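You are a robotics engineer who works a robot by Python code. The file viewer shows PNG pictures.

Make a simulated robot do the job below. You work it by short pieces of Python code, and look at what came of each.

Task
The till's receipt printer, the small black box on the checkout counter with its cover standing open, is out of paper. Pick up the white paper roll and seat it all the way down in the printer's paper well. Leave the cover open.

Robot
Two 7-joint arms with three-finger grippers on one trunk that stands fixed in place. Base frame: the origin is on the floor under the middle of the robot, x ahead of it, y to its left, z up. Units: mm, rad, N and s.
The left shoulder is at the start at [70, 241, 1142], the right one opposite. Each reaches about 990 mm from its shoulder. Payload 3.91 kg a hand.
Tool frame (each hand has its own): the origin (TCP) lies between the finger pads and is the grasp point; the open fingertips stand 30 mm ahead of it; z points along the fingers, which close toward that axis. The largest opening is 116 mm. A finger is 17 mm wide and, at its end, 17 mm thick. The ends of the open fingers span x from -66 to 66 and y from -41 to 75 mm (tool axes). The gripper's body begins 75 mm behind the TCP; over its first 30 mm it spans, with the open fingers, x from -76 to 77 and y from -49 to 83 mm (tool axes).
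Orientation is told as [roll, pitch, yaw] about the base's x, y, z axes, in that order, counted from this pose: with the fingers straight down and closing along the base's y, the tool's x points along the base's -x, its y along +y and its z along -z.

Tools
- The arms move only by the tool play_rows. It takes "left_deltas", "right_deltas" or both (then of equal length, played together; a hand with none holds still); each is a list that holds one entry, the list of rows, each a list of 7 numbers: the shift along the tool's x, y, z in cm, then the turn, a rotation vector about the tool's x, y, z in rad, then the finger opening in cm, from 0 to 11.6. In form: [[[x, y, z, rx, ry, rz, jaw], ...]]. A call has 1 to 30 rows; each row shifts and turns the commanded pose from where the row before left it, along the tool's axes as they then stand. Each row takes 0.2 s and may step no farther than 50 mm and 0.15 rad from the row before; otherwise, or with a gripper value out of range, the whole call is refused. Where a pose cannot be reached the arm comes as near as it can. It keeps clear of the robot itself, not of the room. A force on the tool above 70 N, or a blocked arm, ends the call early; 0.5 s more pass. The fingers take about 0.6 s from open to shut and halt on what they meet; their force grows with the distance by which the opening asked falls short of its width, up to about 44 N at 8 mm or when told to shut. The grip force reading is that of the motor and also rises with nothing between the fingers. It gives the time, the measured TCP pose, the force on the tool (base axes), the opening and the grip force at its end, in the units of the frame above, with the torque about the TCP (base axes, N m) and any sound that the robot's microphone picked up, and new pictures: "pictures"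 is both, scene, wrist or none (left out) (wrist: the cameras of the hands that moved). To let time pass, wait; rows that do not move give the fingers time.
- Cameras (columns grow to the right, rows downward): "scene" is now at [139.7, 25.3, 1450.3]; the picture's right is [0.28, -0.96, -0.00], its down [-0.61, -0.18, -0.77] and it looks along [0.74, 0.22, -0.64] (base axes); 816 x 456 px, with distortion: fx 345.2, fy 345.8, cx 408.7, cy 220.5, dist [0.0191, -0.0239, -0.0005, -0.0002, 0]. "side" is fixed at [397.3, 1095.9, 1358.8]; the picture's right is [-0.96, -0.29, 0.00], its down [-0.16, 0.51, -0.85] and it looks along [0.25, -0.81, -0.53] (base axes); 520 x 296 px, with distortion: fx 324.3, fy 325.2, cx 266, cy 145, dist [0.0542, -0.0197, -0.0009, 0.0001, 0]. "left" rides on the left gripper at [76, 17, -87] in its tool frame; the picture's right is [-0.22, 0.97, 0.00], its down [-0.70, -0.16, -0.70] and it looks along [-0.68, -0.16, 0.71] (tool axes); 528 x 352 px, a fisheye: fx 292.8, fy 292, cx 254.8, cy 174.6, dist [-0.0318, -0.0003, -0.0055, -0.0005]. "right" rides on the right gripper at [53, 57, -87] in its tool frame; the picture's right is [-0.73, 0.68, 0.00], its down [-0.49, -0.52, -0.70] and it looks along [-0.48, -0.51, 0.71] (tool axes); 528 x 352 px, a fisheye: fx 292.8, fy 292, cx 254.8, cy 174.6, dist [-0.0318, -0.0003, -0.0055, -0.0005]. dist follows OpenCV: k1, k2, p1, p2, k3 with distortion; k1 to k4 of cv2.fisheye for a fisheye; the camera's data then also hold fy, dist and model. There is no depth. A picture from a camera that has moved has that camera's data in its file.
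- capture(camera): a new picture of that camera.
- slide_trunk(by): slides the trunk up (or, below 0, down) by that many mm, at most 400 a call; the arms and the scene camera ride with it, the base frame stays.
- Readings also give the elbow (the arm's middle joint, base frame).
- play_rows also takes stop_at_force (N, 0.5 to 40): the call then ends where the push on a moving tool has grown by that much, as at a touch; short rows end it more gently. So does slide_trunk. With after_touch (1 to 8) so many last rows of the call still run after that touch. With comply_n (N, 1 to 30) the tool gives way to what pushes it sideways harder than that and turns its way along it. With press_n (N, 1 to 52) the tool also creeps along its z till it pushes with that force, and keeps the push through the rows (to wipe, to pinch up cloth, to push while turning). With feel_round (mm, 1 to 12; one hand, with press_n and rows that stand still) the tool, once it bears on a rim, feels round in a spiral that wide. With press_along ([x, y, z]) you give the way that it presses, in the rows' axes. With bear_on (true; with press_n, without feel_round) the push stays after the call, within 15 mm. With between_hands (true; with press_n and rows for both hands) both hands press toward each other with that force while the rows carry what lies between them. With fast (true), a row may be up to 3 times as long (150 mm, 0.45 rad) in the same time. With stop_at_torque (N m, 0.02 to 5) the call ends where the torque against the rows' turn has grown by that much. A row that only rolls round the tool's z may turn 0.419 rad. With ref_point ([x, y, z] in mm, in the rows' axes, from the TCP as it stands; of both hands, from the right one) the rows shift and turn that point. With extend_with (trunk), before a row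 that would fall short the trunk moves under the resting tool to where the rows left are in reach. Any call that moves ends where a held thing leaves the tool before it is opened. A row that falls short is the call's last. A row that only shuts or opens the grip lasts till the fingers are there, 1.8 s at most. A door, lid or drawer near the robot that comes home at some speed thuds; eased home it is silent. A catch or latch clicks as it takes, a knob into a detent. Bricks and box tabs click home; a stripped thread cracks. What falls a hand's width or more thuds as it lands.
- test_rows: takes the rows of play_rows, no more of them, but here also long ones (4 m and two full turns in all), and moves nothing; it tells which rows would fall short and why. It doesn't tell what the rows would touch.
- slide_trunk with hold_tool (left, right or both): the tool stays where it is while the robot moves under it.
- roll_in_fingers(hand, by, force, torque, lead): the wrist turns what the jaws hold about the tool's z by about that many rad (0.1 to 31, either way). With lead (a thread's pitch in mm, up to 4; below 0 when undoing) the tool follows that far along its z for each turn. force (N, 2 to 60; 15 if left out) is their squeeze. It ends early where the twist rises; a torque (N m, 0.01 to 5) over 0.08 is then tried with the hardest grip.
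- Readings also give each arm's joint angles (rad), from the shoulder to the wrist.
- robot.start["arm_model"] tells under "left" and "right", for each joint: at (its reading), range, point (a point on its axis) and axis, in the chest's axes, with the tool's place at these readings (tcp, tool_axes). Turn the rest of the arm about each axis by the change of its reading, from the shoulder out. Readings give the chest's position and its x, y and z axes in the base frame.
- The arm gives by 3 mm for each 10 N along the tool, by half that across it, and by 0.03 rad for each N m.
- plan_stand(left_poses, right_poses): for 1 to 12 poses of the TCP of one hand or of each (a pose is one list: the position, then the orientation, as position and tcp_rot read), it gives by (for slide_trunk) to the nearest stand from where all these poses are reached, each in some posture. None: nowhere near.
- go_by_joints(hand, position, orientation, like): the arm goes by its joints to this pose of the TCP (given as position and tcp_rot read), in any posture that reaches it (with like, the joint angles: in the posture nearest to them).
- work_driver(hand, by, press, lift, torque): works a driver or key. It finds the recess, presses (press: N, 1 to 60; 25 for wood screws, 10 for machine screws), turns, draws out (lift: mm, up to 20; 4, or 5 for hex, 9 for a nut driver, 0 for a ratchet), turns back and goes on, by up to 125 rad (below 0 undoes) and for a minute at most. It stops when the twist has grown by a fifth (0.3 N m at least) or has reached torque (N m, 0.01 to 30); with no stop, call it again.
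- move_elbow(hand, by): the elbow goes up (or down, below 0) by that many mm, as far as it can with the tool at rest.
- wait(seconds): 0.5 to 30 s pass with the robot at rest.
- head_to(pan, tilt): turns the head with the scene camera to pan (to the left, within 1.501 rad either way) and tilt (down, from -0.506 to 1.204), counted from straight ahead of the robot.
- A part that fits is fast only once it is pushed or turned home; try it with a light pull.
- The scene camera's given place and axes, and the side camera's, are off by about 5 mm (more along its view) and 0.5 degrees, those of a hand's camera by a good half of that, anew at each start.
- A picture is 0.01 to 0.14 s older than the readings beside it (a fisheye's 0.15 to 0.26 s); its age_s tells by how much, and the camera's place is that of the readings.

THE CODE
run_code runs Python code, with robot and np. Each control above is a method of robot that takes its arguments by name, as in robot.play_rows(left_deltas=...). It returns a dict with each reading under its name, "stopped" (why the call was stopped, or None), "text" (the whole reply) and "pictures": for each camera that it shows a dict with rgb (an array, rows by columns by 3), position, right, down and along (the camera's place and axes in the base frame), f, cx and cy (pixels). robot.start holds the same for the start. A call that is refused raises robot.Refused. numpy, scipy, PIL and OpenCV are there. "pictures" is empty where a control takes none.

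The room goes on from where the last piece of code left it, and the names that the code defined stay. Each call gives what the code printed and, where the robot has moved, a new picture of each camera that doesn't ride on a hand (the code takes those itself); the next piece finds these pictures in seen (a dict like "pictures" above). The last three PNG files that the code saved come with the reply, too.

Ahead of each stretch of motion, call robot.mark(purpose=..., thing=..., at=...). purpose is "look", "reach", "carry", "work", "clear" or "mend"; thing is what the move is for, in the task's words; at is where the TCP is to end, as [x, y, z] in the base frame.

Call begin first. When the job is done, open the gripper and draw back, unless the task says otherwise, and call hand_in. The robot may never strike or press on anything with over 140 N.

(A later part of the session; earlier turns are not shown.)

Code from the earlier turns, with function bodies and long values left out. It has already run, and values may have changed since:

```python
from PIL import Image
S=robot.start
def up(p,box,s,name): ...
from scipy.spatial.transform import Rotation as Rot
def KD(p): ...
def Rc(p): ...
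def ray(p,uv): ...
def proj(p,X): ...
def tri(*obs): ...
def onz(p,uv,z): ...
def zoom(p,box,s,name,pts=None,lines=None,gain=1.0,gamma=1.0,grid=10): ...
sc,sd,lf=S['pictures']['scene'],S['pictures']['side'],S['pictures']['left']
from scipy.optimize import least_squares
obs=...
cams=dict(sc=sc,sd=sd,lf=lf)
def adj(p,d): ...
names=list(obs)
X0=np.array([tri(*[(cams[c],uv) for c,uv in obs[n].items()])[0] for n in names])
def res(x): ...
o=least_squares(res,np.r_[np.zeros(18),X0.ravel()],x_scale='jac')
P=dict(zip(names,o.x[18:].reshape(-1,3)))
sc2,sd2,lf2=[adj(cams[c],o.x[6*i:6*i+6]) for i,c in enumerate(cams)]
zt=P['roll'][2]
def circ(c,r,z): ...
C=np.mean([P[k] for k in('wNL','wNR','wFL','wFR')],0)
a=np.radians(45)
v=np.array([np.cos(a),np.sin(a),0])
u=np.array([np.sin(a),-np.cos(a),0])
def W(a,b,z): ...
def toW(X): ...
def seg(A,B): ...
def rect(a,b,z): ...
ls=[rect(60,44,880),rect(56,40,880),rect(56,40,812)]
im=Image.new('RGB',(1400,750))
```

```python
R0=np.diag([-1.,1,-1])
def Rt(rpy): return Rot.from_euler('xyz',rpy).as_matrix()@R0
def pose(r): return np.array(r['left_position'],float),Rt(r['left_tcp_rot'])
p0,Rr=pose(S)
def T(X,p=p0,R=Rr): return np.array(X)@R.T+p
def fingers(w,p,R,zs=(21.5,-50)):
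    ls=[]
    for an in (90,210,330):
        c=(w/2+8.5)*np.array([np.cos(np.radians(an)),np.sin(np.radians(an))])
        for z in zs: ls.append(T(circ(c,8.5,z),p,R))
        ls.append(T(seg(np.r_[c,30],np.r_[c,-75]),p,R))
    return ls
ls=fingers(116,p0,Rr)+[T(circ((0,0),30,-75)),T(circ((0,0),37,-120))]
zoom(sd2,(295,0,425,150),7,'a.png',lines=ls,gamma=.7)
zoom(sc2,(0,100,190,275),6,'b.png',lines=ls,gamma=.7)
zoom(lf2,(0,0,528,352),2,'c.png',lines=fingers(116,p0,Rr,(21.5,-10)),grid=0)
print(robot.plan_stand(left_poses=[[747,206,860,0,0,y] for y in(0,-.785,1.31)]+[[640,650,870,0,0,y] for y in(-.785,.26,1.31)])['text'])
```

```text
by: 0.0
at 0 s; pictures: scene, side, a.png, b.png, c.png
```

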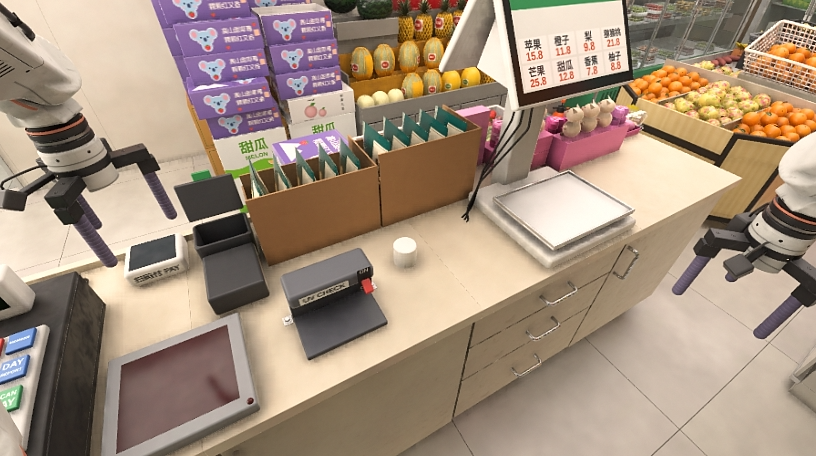

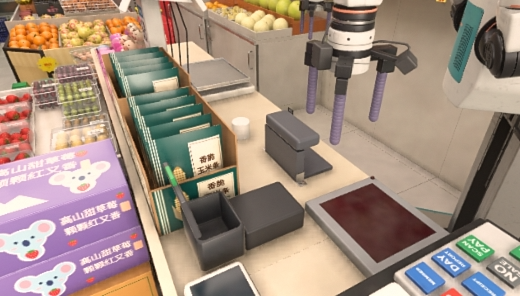

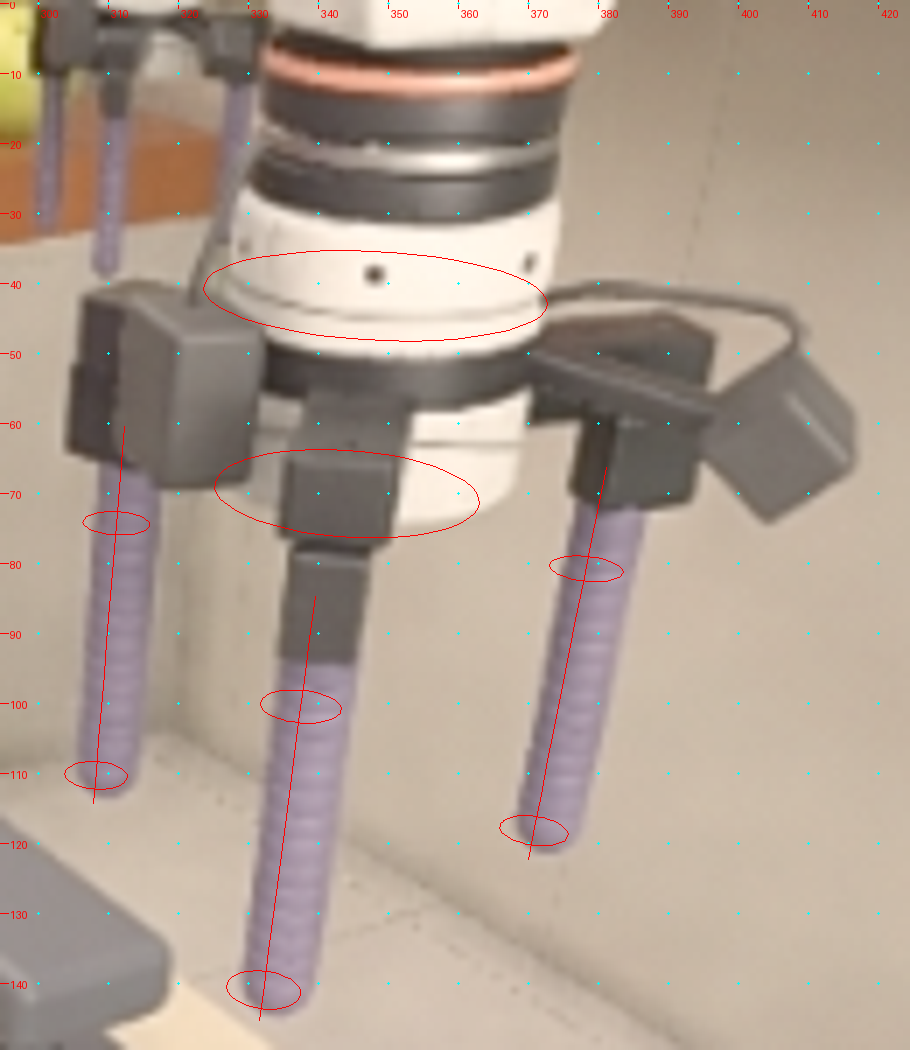

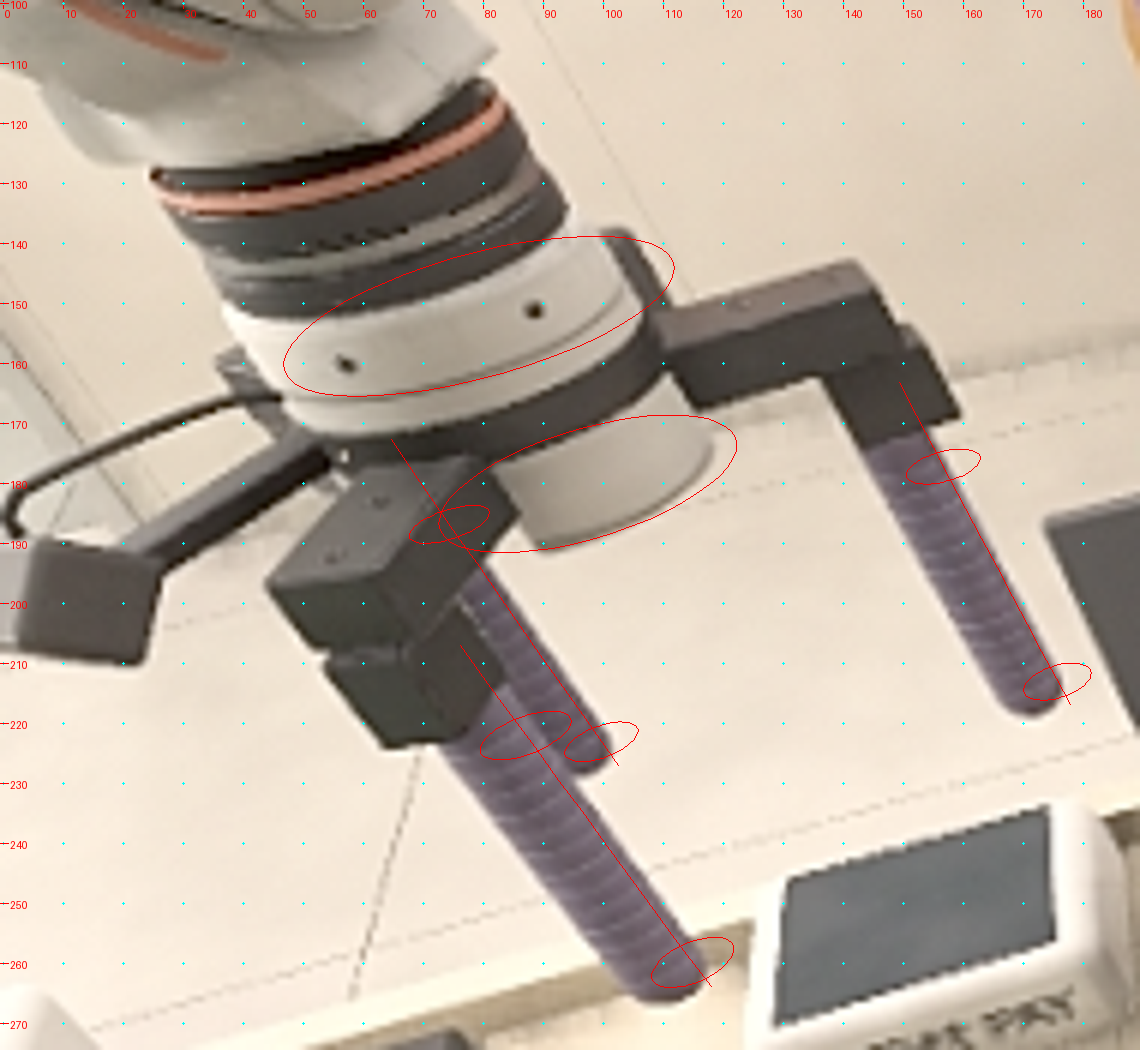

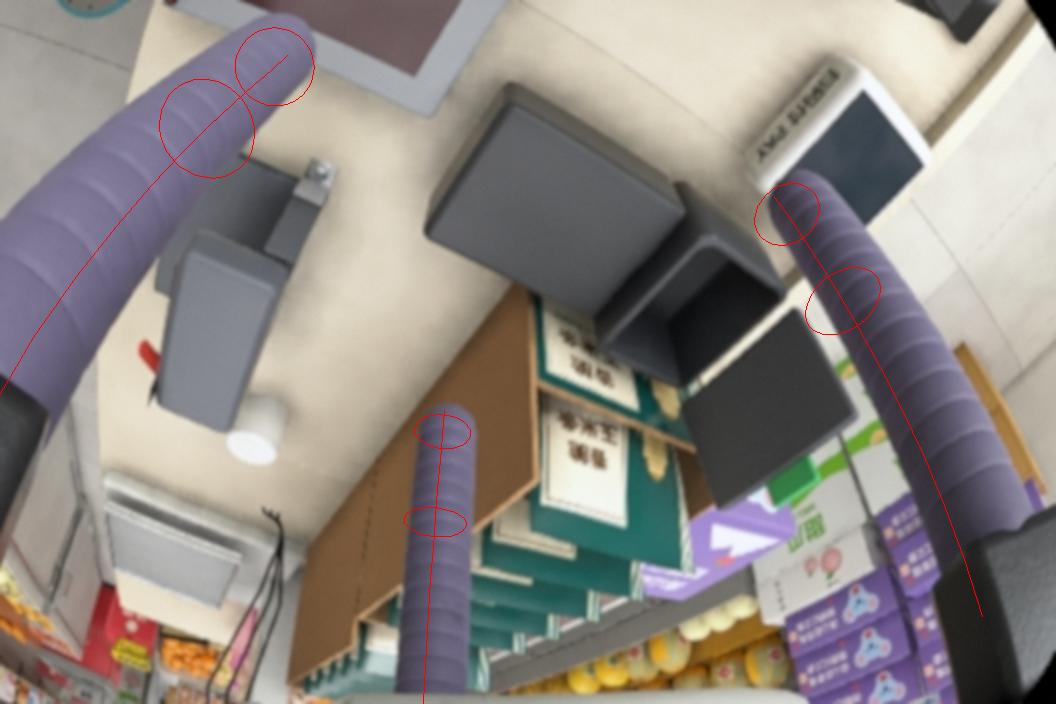

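```python
from scipy.spatial.transform import Slerp
def rows_from(p,R,poses):
    rows=[]
    for q,Q,w in poses:
        rows.append([*(R.T@(q-p)/10),*Rot.from_matrix(R.T@Q).as_rotvec(),w/10]); p,R=q,Q
    return [[[float(x) for x in r] for r in rows]]
def bez(pts,t):
    pts=[np.array(x,float) for x in pts]
    while len(pts)>1: pts=[a*(1-t)+b*t for a,b in zip(pts,pts[1:])]
    return pts[0]
def path(r,ctrl,Rg,w0,w1,n):
    p,R=pose(r); sl=Slerp([0,1],Rot.from_matrix([R,Rg]))
    ts=np.linspace(0,1,400); X=np.array([bez([p]+ctrl,t) for t in ts]); s=np.r_[0,np.cumsum(np.linalg.norm(np.diff(X,axis=0),axis=1))]
    out=[]
    for i in range(1,n+1):
        e=(1-np.cos(np.pi*i/n))/2; t=np.interp(e*s[-1],s,ts)
        out.append((bez([p]+ctrl,t),sl(e).as_matrix(),w0+(w1-w0)*e))
    return rows_from(p,R,out),out
Rg=Rt([0,0,-np.pi/4])
hov=np.array([747,206,925.])
rows,out=path(S,[[700,255,1090],[747,206,1020],hov],Rg,116,82,18)
for i,r_ in enumerate(rows[0]): r_[6]=11.6 if i<5 else 8.2
print(np.array([o_[0] for o_ in out]).round())
t=robot.test_rows(left_deltas=rows);print(t['text'])
```

```text
[[ 422.  561. 1104.]
 [ 431.  551. 1104.]
 [ 445.  536. 1103.]
 [ 464.  515. 1102.]
 [ 487.  490. 1100.]
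 [ 514.  460. 1097.]
 [ 544.  427. 1092.]
 [ 576.  392. 1087.]
 [ 608.  357. 1079.]
 [ 641.  321. 1069.]
 [ 671.  288. 1055.]
 [ 699.  258. 1037.]
 [ 721.  233. 1015.]
 [ 736.  217.  988.]
 [ 744.  209.  962.]
 [ 746.  207.  942.]
 [ 747.  206.  929.]
 [ 747.  206.  925.]]
every row is in reach
at 0 s; pictures: scene, side
```

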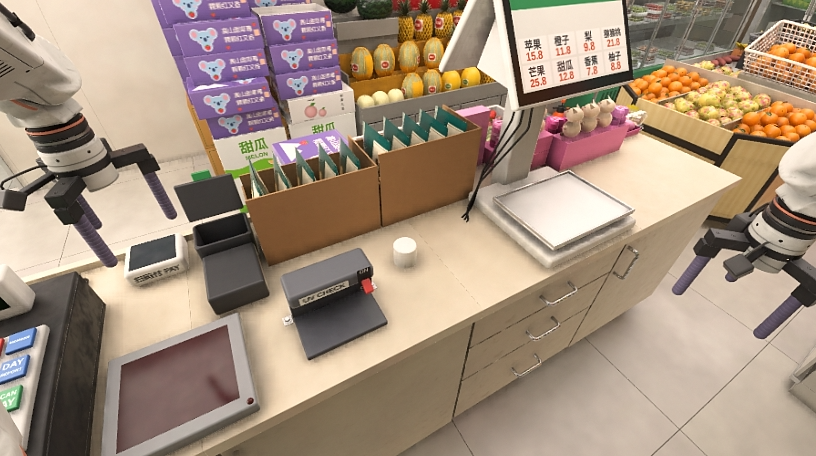

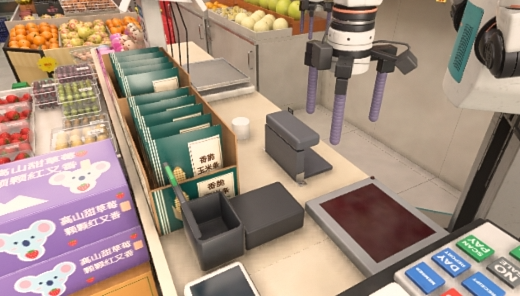

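```python
robot.mark(purpose='reach',thing='white paper roll',at=[747,206,857])
r1=robot.play_rows(left_deltas=rows); print(r1['text'])
def cap(c): return robot.capture(camera=c)['pictures'][c]
l1,s1,d1=cap('left'),cap('scene'),cap('side')
p1,R1=pose(r1)
ls=[circ(P['roll'],28.5,zt),circ(P['roll'],28.5,800)]
zoom(l1,(0,0,528,352),2,'a.png',lines=ls+fingers(r1['left_width'],p1,R1,(21.5,)),grid=20)
print(s1['position'],s1['along'])
```

```text
time: 4.7
left_position: [747.3, 205.3, 926.7]
left_tcp_rot: [0.009, 0.001, -0.784]
left_contact_force: [0.4, 0.6, 0.2]
left_torque: [-0.03, -0.01, -0.02]
left_width: 81.9
left_finger_force: 0.0
left_joint angles: [2.171, -0.208, -0.218, 1.159, 0.677, -1.229, -0.569]
left_elbow: [385.6, 172.2, 1322.5]
right_position: [625.6, -382.9, 1024.1]
right_tcp_rot: [-0.001, 0.003, 0.0]
right_contact_force: [-0.1, 0.5, 0.8]
right_torque: [-0.01, 0.0, 0.01]
right_width: 115.9
right_finger_force: 0.1
right_joint angles: [2.585, 0.075, -0.269, 1.59, 0.414, -1.166, 0.0]
right_elbow: [291.2, -280.0, 1439.1]
left joints allow a turn about the tool's z of: [3.316, -1.92]
trunk travel left (down, up): [-679.0, 161.0]
chest position: [5.2, -0.8, 1140.6]
chest axes: [[1.0, 0.0, -0.0047], [0.0, 1.0, 0.0007], [0.0047, -0.0007, 1.0]]
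head pan, tilt: [0.283, 0.689]
[ 141.4   23.6 1449.6] [ 0.7384  0.2158 -0.6389]
at 5 s; pictures: scene, side, a.png
```

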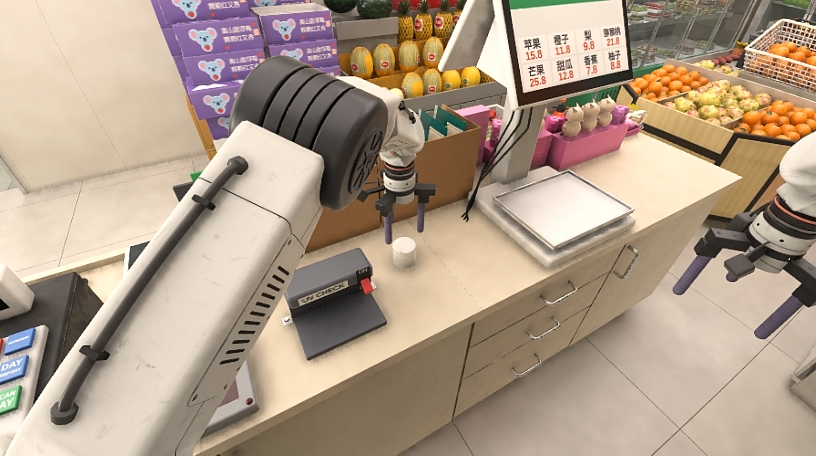

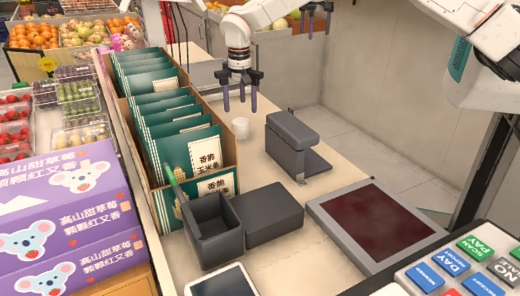

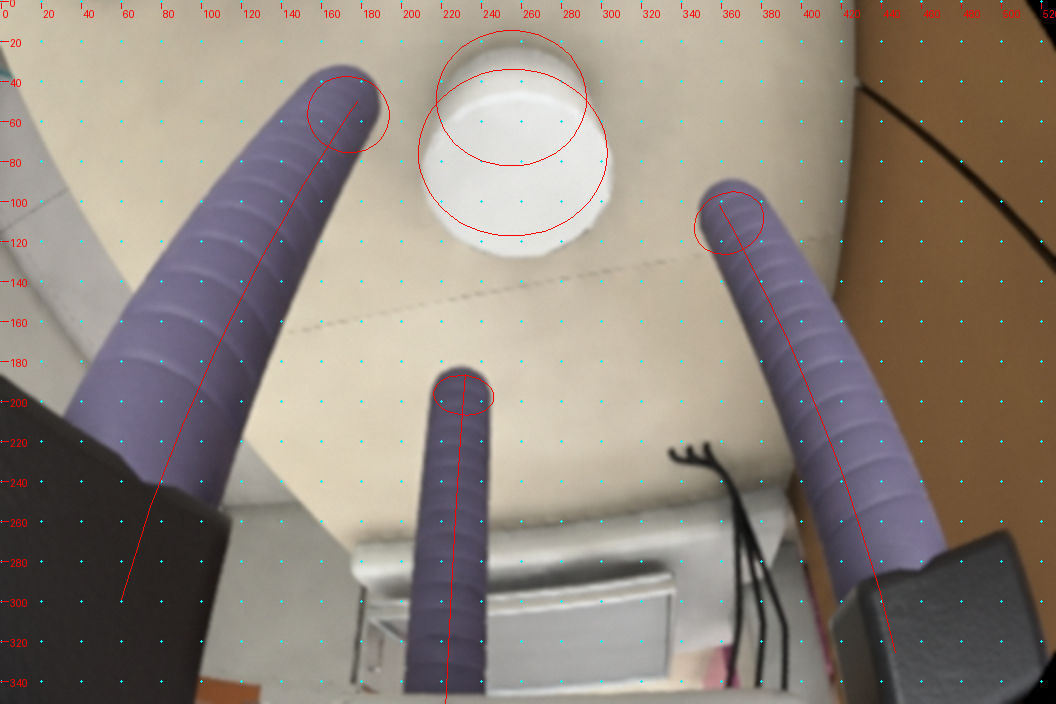

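```python
zoom(l1,(135,10,400,220),4,'a.png',gamma=1.5)
zoom(s1,(370,170,445,275),10,'b.png',grid=5)
zoom(d1,(205,55,275,150),10,'c.png',grid=5)
```

```text
at 5 s; pictures: a.png, b.png, c.png
```

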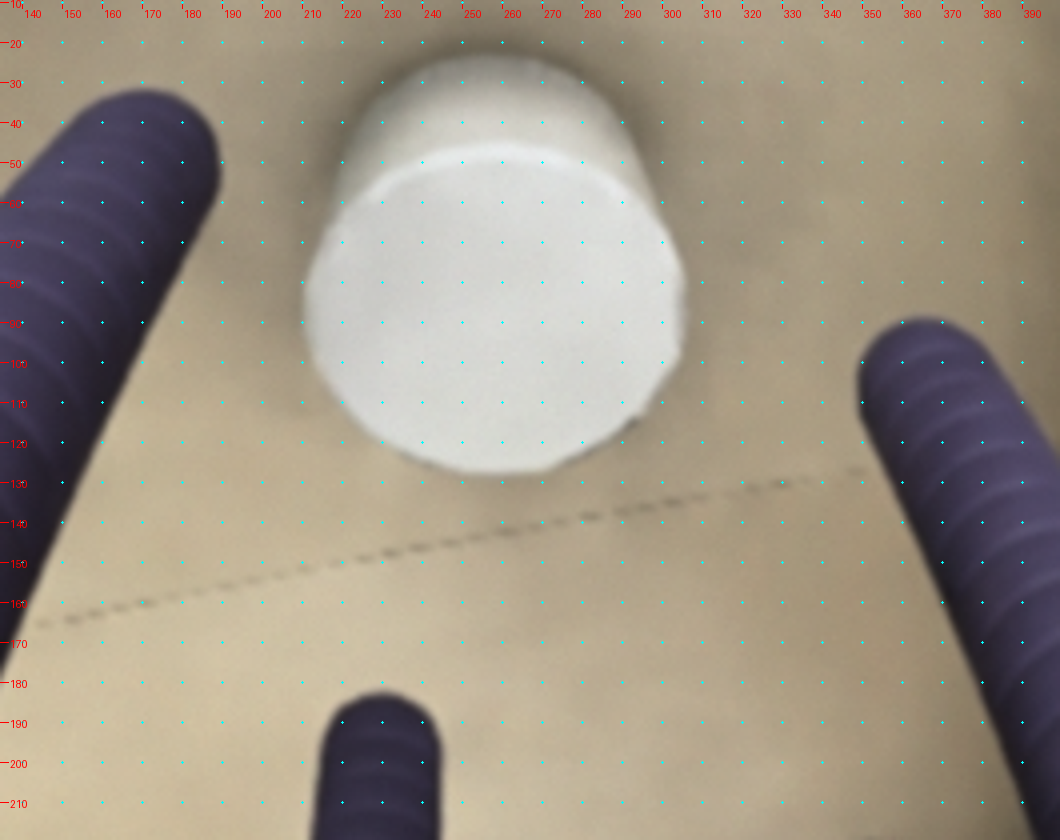

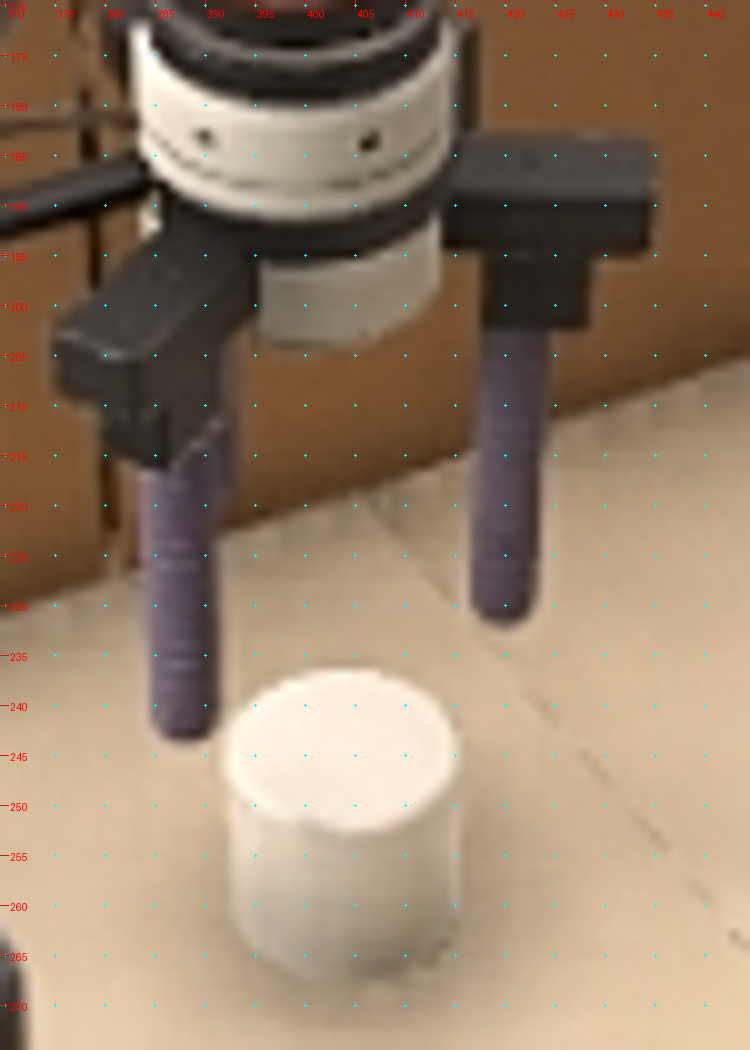

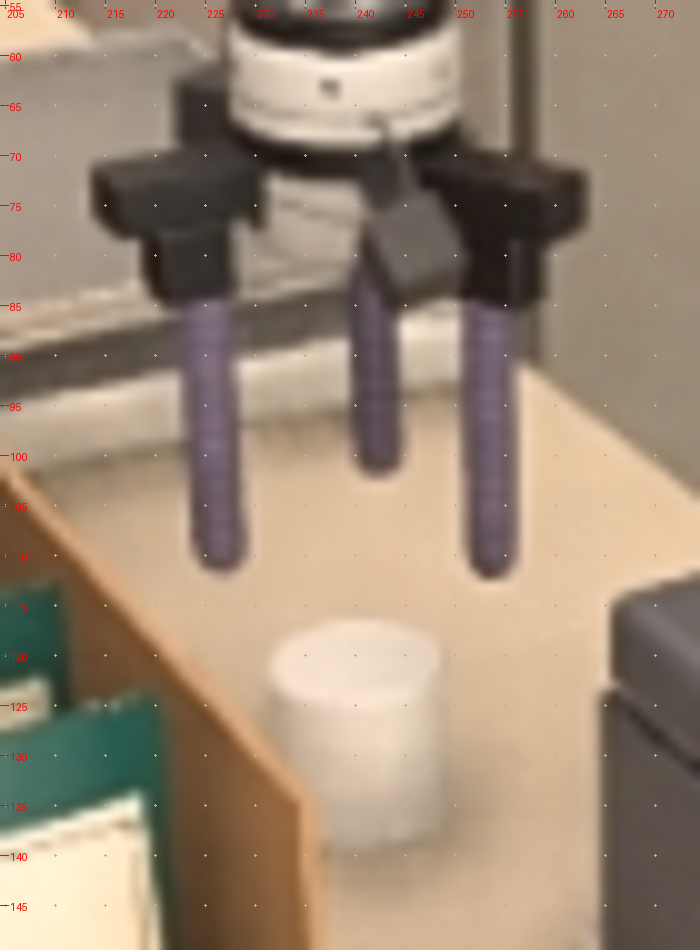

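```python
def adjc(p,d):
    Rm=Rc(p).T
    return adj(p,np.r_[Rm@d[:3],Rm@d[3:]])
views=dict(sc=(sc,0),sd=(sd,1),lf=(lf,2),l1=(l1,2),s1=(s1,0),d1=(d1,1))
def tip(an,w,p,R,z=21.5): return T([(w/2+8.5)*np.cos(np.radians(an)),(w/2+8.5)*np.sin(np.radians(an)),z],p,R)
known=[('sd',tip(90,116,p0,Rr),(334.5,139.7)),('sd',tip(210,116,p0,Rr),(309.8,109.3)),('sd',tip(330,116,p0,Rr),(372.7,117)),
('sc',tip(210,116,p0,Rr),(170.8,213.3)),('sc',tip(330,116,p0,Rr),(109.5,260.3)),('sc',tip(90,116,p0,Rr),(95.8,223.8)),
('lf',tip(330,116,p0,Rr),(138,25.8)),('lf',tip(210,116,p0,Rr),(224,215)),('lf',tip(90,116,p0,Rr),(400.5,100.7)),
('l1',tip(330,82,p1,R1),(169.8,51.5)),('l1',tip(210,82,p1,R1),(229.8,197.3)),('l1',tip(90,82,p1,R1),(365.7,106)),
('s1',tip(330,82,p1,R1),(387.9,240.3)),('s1',tip(210,82,p1,R1),(419.7,228.9)),
('d1',tip(90,82,p1,R1),(226.5,109)),('d1',tip(210,82,p1,R1),(242.3,99.6)),('d1',tip(330,82,p1,R1),(253.7,109.6))]
rimpts=[(210.3,85),(305.7,85),(260,45),(260,128),(220,110.5),(230,119.5),(280,123),(300,105),(240,48.7),(280,49)]
botpts=[(257,22.8),(240,26),(275,26.5)]
obs['roll']['s1']=(403.6,244.3)
obs['cartlow']=dict(sd=(235.5,165),lf=(268,192))
obs['cBR']=dict(sc=(243,207),lf=(339.5,203))
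names=list(obs)
X0=np.array([tri(*[(views[c][0],uv) for c,uv in obs[n].items()])[0] for n in names])
def onz_(p,uv,z):
    o,d=ray(p,uv); return o+d*(z-o[2])/d[2]
def res(x):
    r=[]
    for i in range(3):
        d=x[6*i:6*i+6]; s=.6 if i==2 else 1
        r+=list(d[:3]/(np.array([3.5,3.5,6])*s))+list(d[3:]/(.007*s))
    cs={k:adjc(p,x[6*i:6*i+6]) for k,(p,i) in views.items()}
    X=dict(zip(names,x[20:].reshape(-1,3)))
    for n in names:
        for c,uv in obs[n].items(): r+=list((proj(cs[c],X[n])[0]-uv)/(.4 if n=='roll' else 1))
    for c,Q,uv in known: r+=list((proj(cs[c],Q)[0]-uv)/(1 if c[0]=='l' else .6))
    for uv in rimpts: r.append((np.linalg.norm((onz_(cs['l1'],uv,X['roll'][2])-X['roll'])[:2])-x[18])/.6)
    for uv in botpts: r.append((np.linalg.norm((onz_(cs['l1'],uv,x[19])-X['roll'])[:2])-x[18])/1)
    return np.array(r)
o=least_squares(res,np.r_[np.zeros(18),28.5,800,X0.ravel()],x_scale='jac')
cal=o.x[:18].reshape(3,6)
print(cal.round(4),o.cost,len(o.fun),'rad,zc',o.x[18:20])
P=dict(zip(names,o.x[20:].reshape(-1,3)))
C=np.mean([P[k] for k in('wNL','wNR','wFL','wFR')],0);print('C',C)
for n in names: print(n,P[n].round(1),toW(P[n]))
cs={k:adjc(p,cal[i]) for k,(p,i) in views.items()}
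for c,Q,uv in known: print(c,(proj(cs[c],Q)[0]-uv).round(1))
def boxl(an,r0,r1,hw,z0,z1,p,R):
    Rz=Rot.from_euler('z',an,degrees=True).as_matrix()
    c=lambda z:np.array([[r0,-hw,z],[r1,-hw,z],[r1,hw,z],[r0,hw,z],[r0,-hw,z]])@Rz.T
    A,B=T(c(z0),p,R),T(c(z1),p,R)
    return [A,B]+[np.array([A[i],B[i]]) for i in range(4)]
def hand(p,R,w):
    ls=fingers(w,p,R,(21.5,))
    for an in(90,210,330): ls+=boxl(an,30,83,10,-84,-102,p,R)
    ls+=boxl(140,38,56,11,-80,-115,p,R)
    return ls
zoom(cs['sd'],(295,0,425,150),7,'a.png',lines=hand(p0,Rr,116),gamma=.7,grid=0)
zoom(cs['sc'],(0,100,190,275),6,'b.png',lines=hand(p0,Rr,116),gamma=.7,grid=0)
zoom(cs['d1'],(205,45,275,120),12,'c.png',lines=hand(p1,R1,82),gamma=.6,grid=0)
```

```text
[[ 8.5908e+00 -2.7476e+00 -5.1989e+00  1.9000e-03  1.2000e-02 -4.8000e-03]
 [-4.2200e-02 -5.4660e-01 -6.6150e-01  4.0000e-04  3.9000e-03  6.1000e-03]
 [ 4.2650e-01  1.0830e+00  4.1987e+00  2.0000e-04 -2.4000e-03  3.1000e-03]] 25.818839052594626 169 rad,zc [ 29.85084499 791.57817319]
C [651.52630443 650.97416361 873.47067367]
wNL [575.9 662.3 875.4] [-61.5 -45.5 875.4]
wNR [662.  576.4 873.8] [ 60.2 -45.3 873.8]
wFL [639.4 724.6 873.5] [-60.7  43.5 873.5]
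wFR [728.8 640.5 871.1] [ 62.   47.2 871.1]
bNL [470.6 552.  845.1] [ -57.9 -198.   845.1]
bNR [552.2 470.6 845.1] [  57.2 -197.8  845.1]
bNLb [471.1 550.6 792.4] [ -56.6 -198.5  792.4]
bFL [572.  653.9 845.4] [-58.4 -54.2 845.4]
cTL [650.5 740.1 986.2] [-63.8  62.3 986.2]
cTR [741.5 647.6 986.5] [ 66.   61.2 986.5]
cBL [635.8 725.5 891. ] [-63.8  41.6 891. ]
cart [637.6 528.2 999.5] [ 76.9 -96.7 999.5]
roll [755.2 195.8 847. ] [ 395.2 -248.5  847. ]
tabFR [478.7 493.4 813.8] [ -10.8 -233.6  813.8]
scrFR [444.3 494.3 817.5] [ -35.7 -257.3  817.5]
uvbolt [504.4 393.5 793.2] [  78.  -286.1  793.2]
cartlow [640.5 530.4 919.8] [ 77.5 -93.1 919.8]
cBR [725.2 633.7 892.5] [ 64.2  39.9 892.5]
sd [-0.   0.1]
sd [0.3 0.2]
sd [ 0. -0.]
sc [0.3 0.2]
sc [ 0.7 -0.2]
sc [-0.6 -0.4]
lf [-1.2  0.1]
lf [-0.9 -1.1]
lf [-1.1  1.3]
l1 [ 0.3 -0.4]
l1 [ 1.  -0.9]
l1 [1.5 0.9]
s1 [ 0.  -0.1]
s1 [-0.2 -0.2]
d1 [0.  0.3]
d1 [-0.2  0.2]
d1 [-0.1  0.1]
at 5 s; pictures: a.png, b.png, c.png
```

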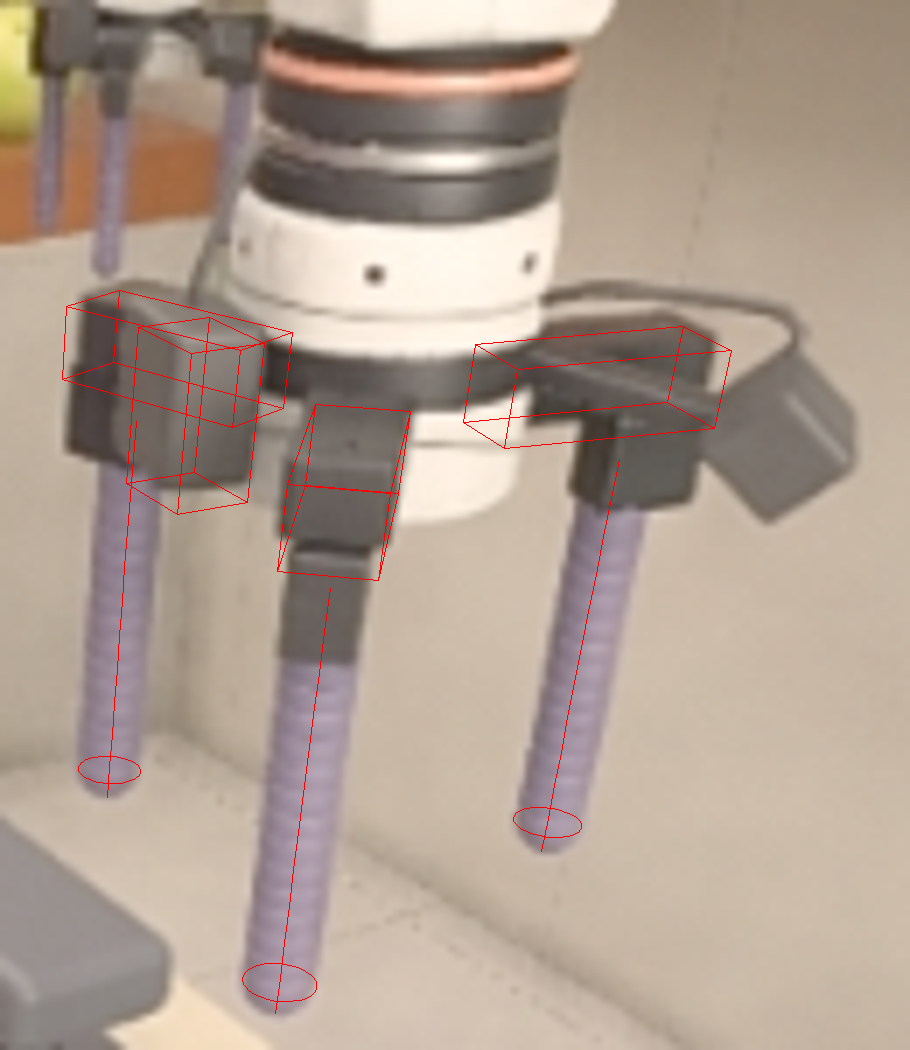

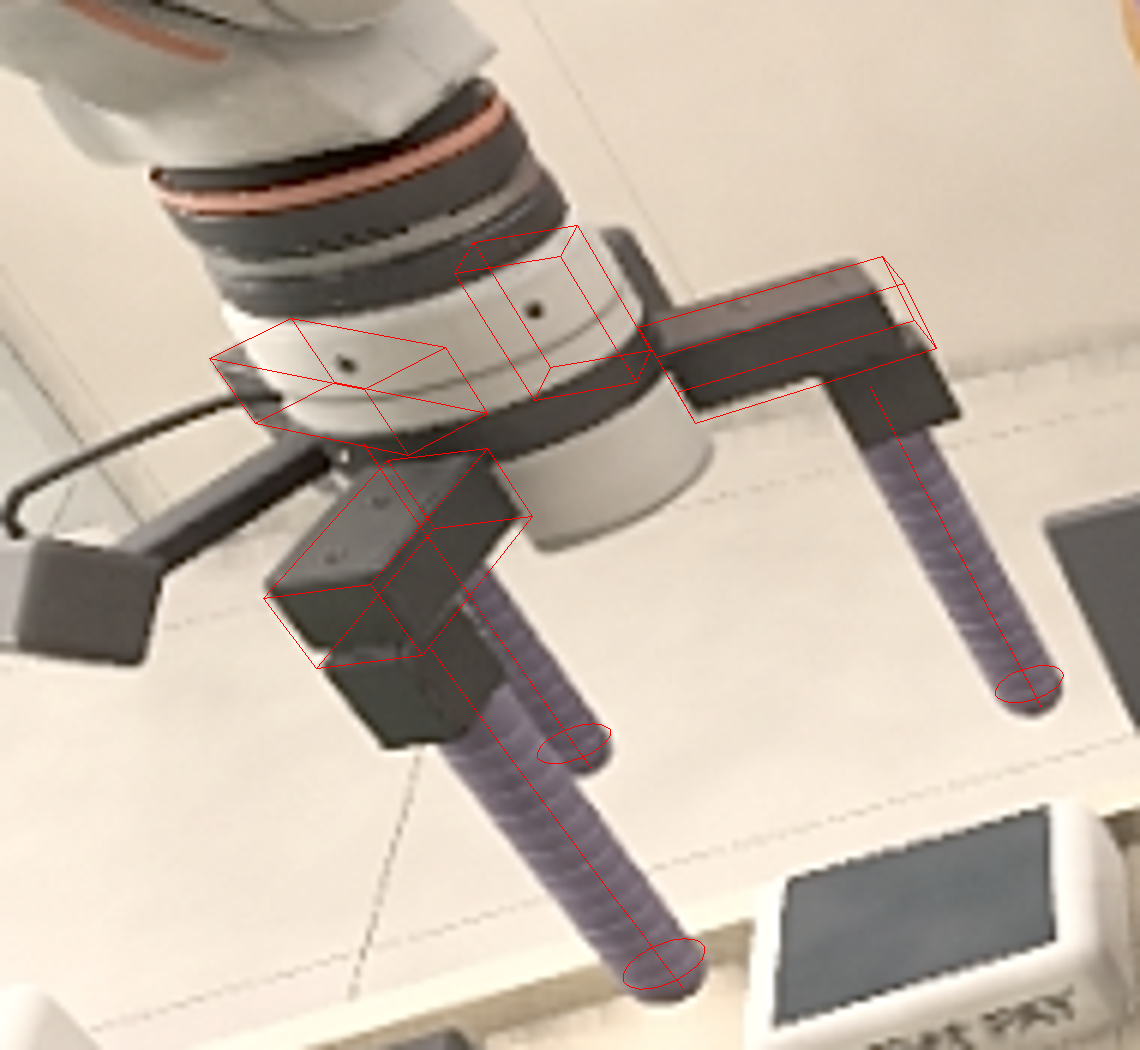

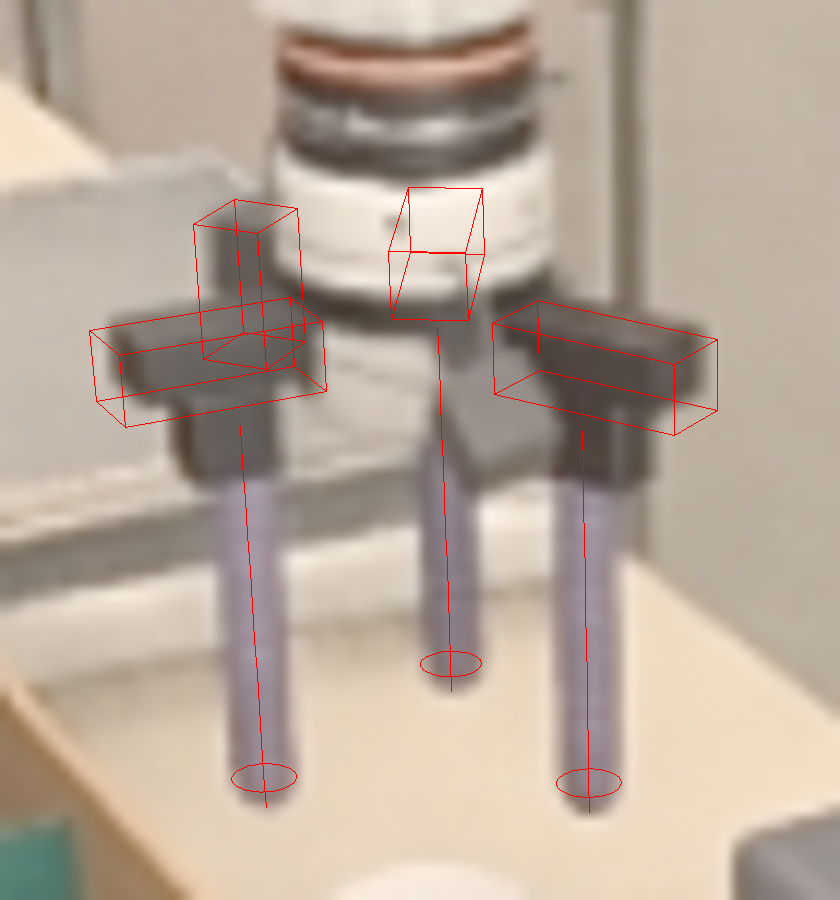

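```python
def toT(X,p=p0,R=Rr): return R.T@(np.array(X)-p)
Rz150=Rot.from_euler('z',-150,degrees=True).as_matrix()
X,e=tri((cs['sc'],(104.5,138)),(cs['sd'],(314,41.5)));print(Rz150@toT(X),e)
zb=X[2]
for uv in [(321.7,47.5),(332.3,47.5)]: print(Rz150@toT(onz(cs['sd'],uv,zb)))
for a_,b_ in [((23,210),(404,74)),((2,207),(417,66)),((3,188),(408,49))]:
    X,e=tri((cs['sc'],a_),(cs['sd'],b_));print('cam',toT(X).round(),e)
def hand(p,R,w):
    ls=fingers(w,p,R,(21.5,))
    for an in(90,210,330): ls+=boxl(an,30,78,10.5,-86,-102,p,R)
    ls+=boxl(150,36,54,13,-82,-116,p,R)
    return ls
zoom(cs['sd'],(295,20,425,110),8,'a.png',lines=hand(p0,Rr,116),gamma=.7,grid=0)
cov=np.vstack([seg(W(-64,41,891),W(64,41,891)),seg(W(64,41,891),W(64,60,986)),seg(W(64,60,986),W(-64,60,986)),seg(W(-64,60,986),W(-64,41,891))])
ls=[rect(64,48,874),rect(59,43,874),rect(59,43,797),cov]
zoom(cs['sd'],(155,155,260,280),8,'b.png',gamma=.6,lines=ls,grid=0)
zoom(cs['lf'],(285,85,440,265),6,'c.png',gamma=.6,lines=ls,grid=0)
print('packet',toW(tri((cs['sd'],(155,139.5)),(cs['sc'],(249.5,158)),(cs['lf'],(341,285)))[0]))
print('tab',toW(tri((cs['sc'],(191,173)),(cs['lf'],(409,239)))[0]),toW(tri((cs['sc'],(208,169.5)),(cs['lf'],(387,253)))[0]))
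```

```text
[  50.87303856   16.39725033 -116.41603897] [1.7, 1.7]
[  50.66341194  -12.6897921  -116.4116741 ]
[  35.40908779  -16.86045114 -116.37706685]
cam [ 85.  15. -80.] [1.5, 1.5]
cam [100.  19. -95.] [1.4, 1.4]
cam [  85.   15. -116.] [1.1, 1.1]
packet [ 116.    64.4 1013.1]
tab [ -17.9   68.  1005.8] [  19.6   63.9 1007.2]
at 5 s; pictures: a.png, b.png, c.png
```

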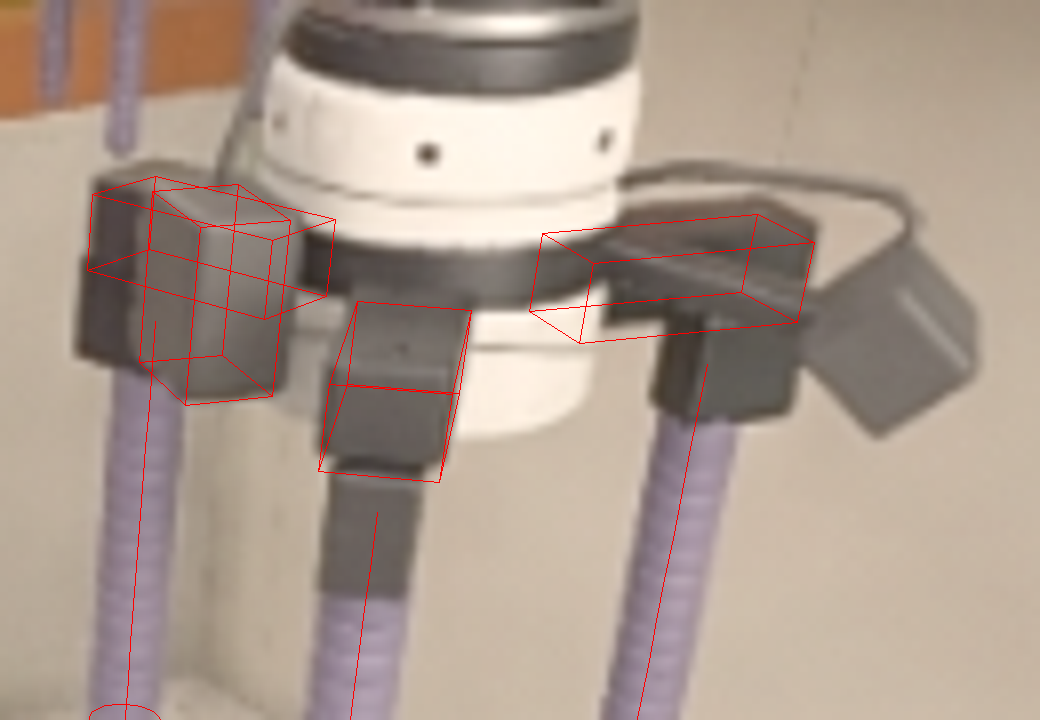

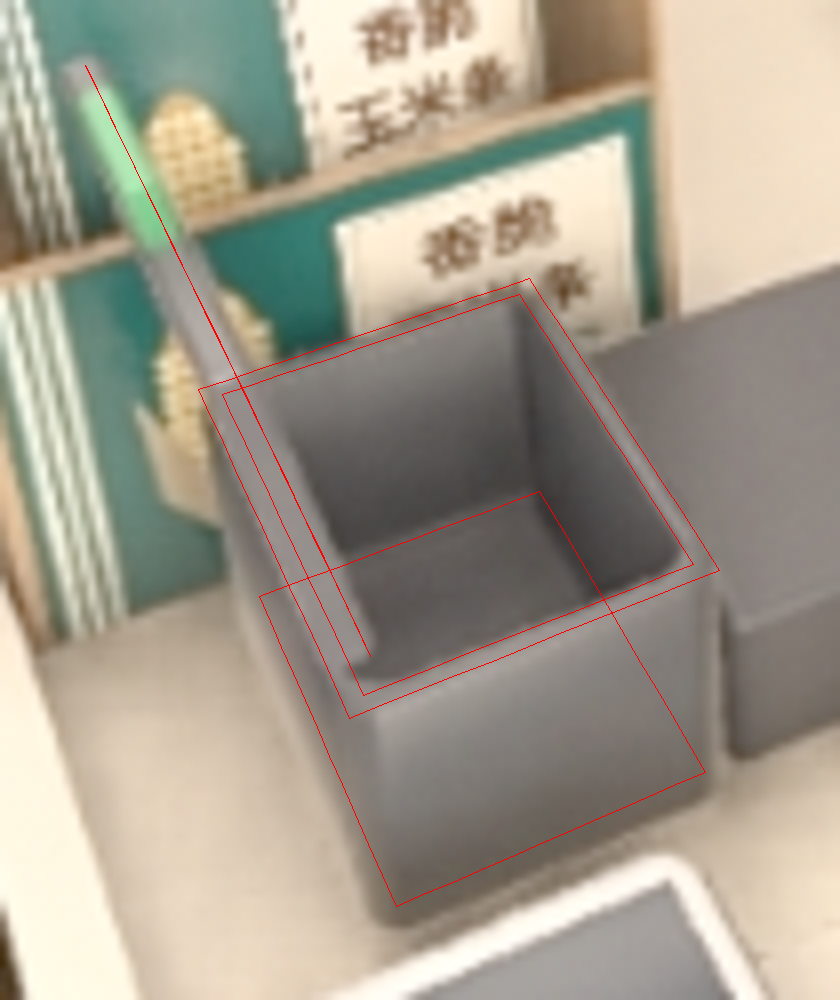

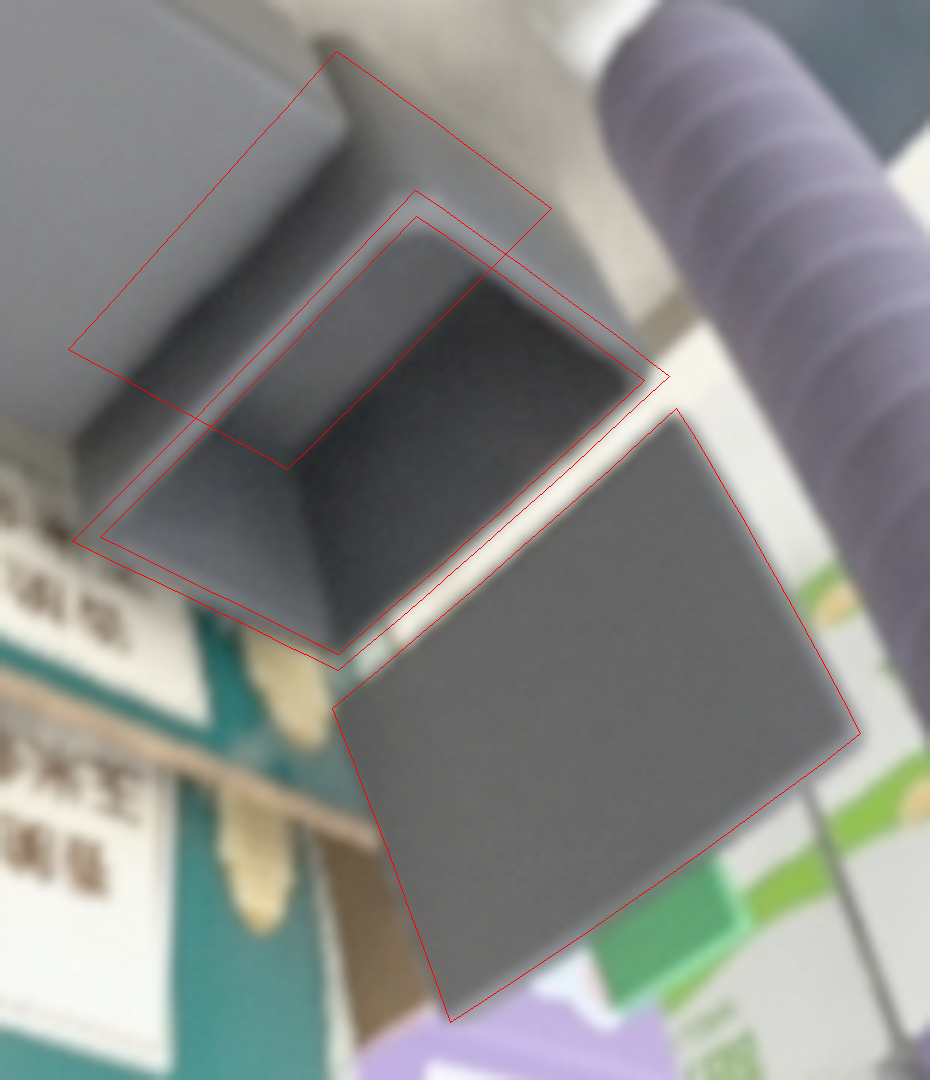

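```python
from scipy.optimize import minimize
def boxpts(an,r0,r1,hw,z0,z1,st=3):
    g=np.array(np.meshgrid(np.linspace(r0,r1,int((r1-r0)/st)+2),np.linspace(-hw,hw,5),np.linspace(z0,z1,3))).reshape(3,-1).T
    return g@Rot.from_euler('z',an,degrees=True).as_matrix().T
def model(w,ov):
    parts={}
    f=[]
    for an in(90,210,330):
        c=(w/2+8.5)*np.array([np.cos(np.radians(an)),np.sin(np.radians(an))])
        f+=[circ(c,8.5,z)[::2] for z in np.arange(21.5,-68,-4)]
    parts['fing']=np.vstack(f)
    parts['rail']=np.vstack([boxpts(an,30,78,10.5,-87,-104) for an in(90,210,330)]+[boxpts(an,w/2,w/2+25,9,-68,-86) for an in(90,210,330)])
    parts['box']=boxpts(150,35,52,16,-83,-117)
    parts['cam']=boxpts(12.6,70,103,14,-74,-118)
    parts['body']=np.vstack([circ((0,0),36,z) for z in(-90,-120,-150,-180)])
    parts['roll']=np.vstack([circ((0,0),30,z) for z in np.linspace(30-ov,30-ov+56,5)])
    return parts
def sdbox(X,lo,hi):
    lo,hi=np.array(lo,float),np.array(hi,float);q=np.abs(X-(lo+hi)/2)-(hi-lo)/2
    return np.linalg.norm(np.maximum(q,0),axis=1)+np.minimum(q.max(1),0)
G=dict(ul=-58,ur=58,vn=-42,vf=42,zr=874,zf=797,cv=40.5,cz=891,ca=np.arctan(.195),cl=-64,cr=64)
def sd_all(X):
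    Y=np.c_[(X-C)@u,(X-C)@v,X[:,2]];g=G
    ca=g['ca'];d=Y-[0,g['cv'],g['cz']]
    Z=np.c_[d[:,0],d[:,1]*np.cos(ca)-d[:,2]*np.sin(ca),d[:,1]*np.sin(ca)+d[:,2]*np.cos(ca)]
    return dict(near=sdbox(Y,[-70,-80,700],[70,g['vn'],g['zr']]),far=sdbox(Y,[-70,g['vf'],700],[70,80,g['zr']]),
      left=sdbox(Y,[-90,-50,700],[g['ul'],50,g['zr']]),right=sdbox(Y,[g['ur'],-50,700],[90,50,g['zr']]),
      cover=np.minimum(sdbox(Z,[g['cl'],0,0],[g['cr'],30,97]),sdbox(Z,[-19,0,97],[19,30,118])),
      carton=np.minimum(np.minimum(sdbox(Y,[76,-97,700],[700,100,921]),sdbox(Y,[76,-98,700],[700,-90,1001])),sdbox(Y,[100,-97,700],[700,100,1020])))
def place(x,parts):
    R=Rot.from_rotvec(np.radians(x[3])*u+np.radians(x[4])*v).as_matrix()@Rt([0,0,np.radians(x[2])])
    z=G['zf']-(parts['roll']@R.T)[:,2].min()
    return W(x[0],x[1],z),R
def clear(p,R,parts):
    return {(k,n):d.min() for k,X in parts.items() for n,d in sd_all(X@R.T+p).items()}
def opt(parts,yaw,tm,u0=-8):
    f=lambda y:np.array(list(clear(*place(y[:5],parts),parts).values()))-y[5]
    o=minimize(lambda y:-y[5],[u0,6,yaw,0,0,-5],constraints=dict(type='ineq',fun=f),bounds=[(-25,25),(-15,15),(yaw-25,yaw+25),(-tm,tm),(-tm,tm),(-30,30)],method='SLSQP',options=dict(eps=1e-3))
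    return o.x
for ov in(15,20):
  parts=model(60,ov)
  for yaw in(15,135):
    for tm in(.01,3,6):
        x=opt(parts,yaw,tm);print(ov,yaw,tm,x.round(1),{k:round(float(d),1) for k,d in clear(*place(x,parts),parts).items() if d<x[5]+3})
```

```text
15 15 0.01 [-8.   2.6 15.   0.   0.  -2.3] {('fing', 'near'): -2.3, ('box', 'cover'): -2.3}
15 15 3 [-8.   5.4 14.3  3.   3.   0.1] {('fing', 'near'): 0.1, ('box', 'cover'): 0.1, ('roll', 'far'): 3.0}
15 15 6 [-8.   6.2 15.   4.   0.   0.9] {('fing', 'near'): 0.9, ('box', 'cover'): 0.9, ('roll', 'far'): 0.9}
15 135 0.01 [-15.5   6.7 131.7   0.   -0.    1.8] {('fing', 'near'): 1.8, ('fing', 'left'): 1.8, ('fing', 'cover'): 4.2, ('rail', 'cover'): 1.8}
15 135 3 [-14.1   8.  131.6   0.8  -3.    3. ] {('fing', 'near'): 3.0, ('fing', 'far'): 4.0, ('fing', 'left'): 3.0, ('fing', 'cover'): 3.1, ('rail', 'cover'): 3.0, ('roll', 'far'): 3.0}
15 135 6 [-13.5   8.1 131.7   0.6  -6.    3.2] {('fing', 'near'): 3.2, ('fing', 'far'): 4.0, ('fing', 'left'): 3.3, ('fing', 'cover'): 3.2, ('rail', 'cover'): 3.2, ('roll', 'far'): 3.2}
20 15 0.01 [-8.   2.1 15.   0.   0.  -2.8] {('fing', 'near'): -2.8, ('box', 'cover'): -2.8}
20 15 3 [-8.   4.9 15.   3.   0.1 -0.5] {('fing', 'near'): -0.5, ('box', 'cover'): -0.5}
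20 15 6 [-8.   6.3 15.   4.5  0.1  0.7] {('fing', 'near'): 0.7, ('box', 'cover'): 0.7, ('roll', 'far'): 0.7}
20 135 0.01 [ -8.9   5.6 132.9   0.   -0.    0.6] {('fing', 'near'): 0.6, ('rail', 'cover'): 0.6}
20 135 3 [-14.1   7.9 131.5   1.2  -3.    2.8] {('fing', 'near'): 2.8, ('fing', 'far'): 3.9, ('fing', 'left'): 2.8, ('fing', 'cover'): 3.6, ('rail', 'cover'): 2.8, ('roll', 'far'): 2.8}
20 135 6 [-12.2   8.  131.4   0.8  -5.9   3. ] {('fing', 'near'): 3.0, ('fing', 'far'): 3.8, ('fing', 'left'): 4.4, ('fing', 'cover'): 3.5, ('rail', 'cover'): 3.0, ('roll', 'far'): 3.0}
at 5 s; pictures: none, as the robot has not moved
```

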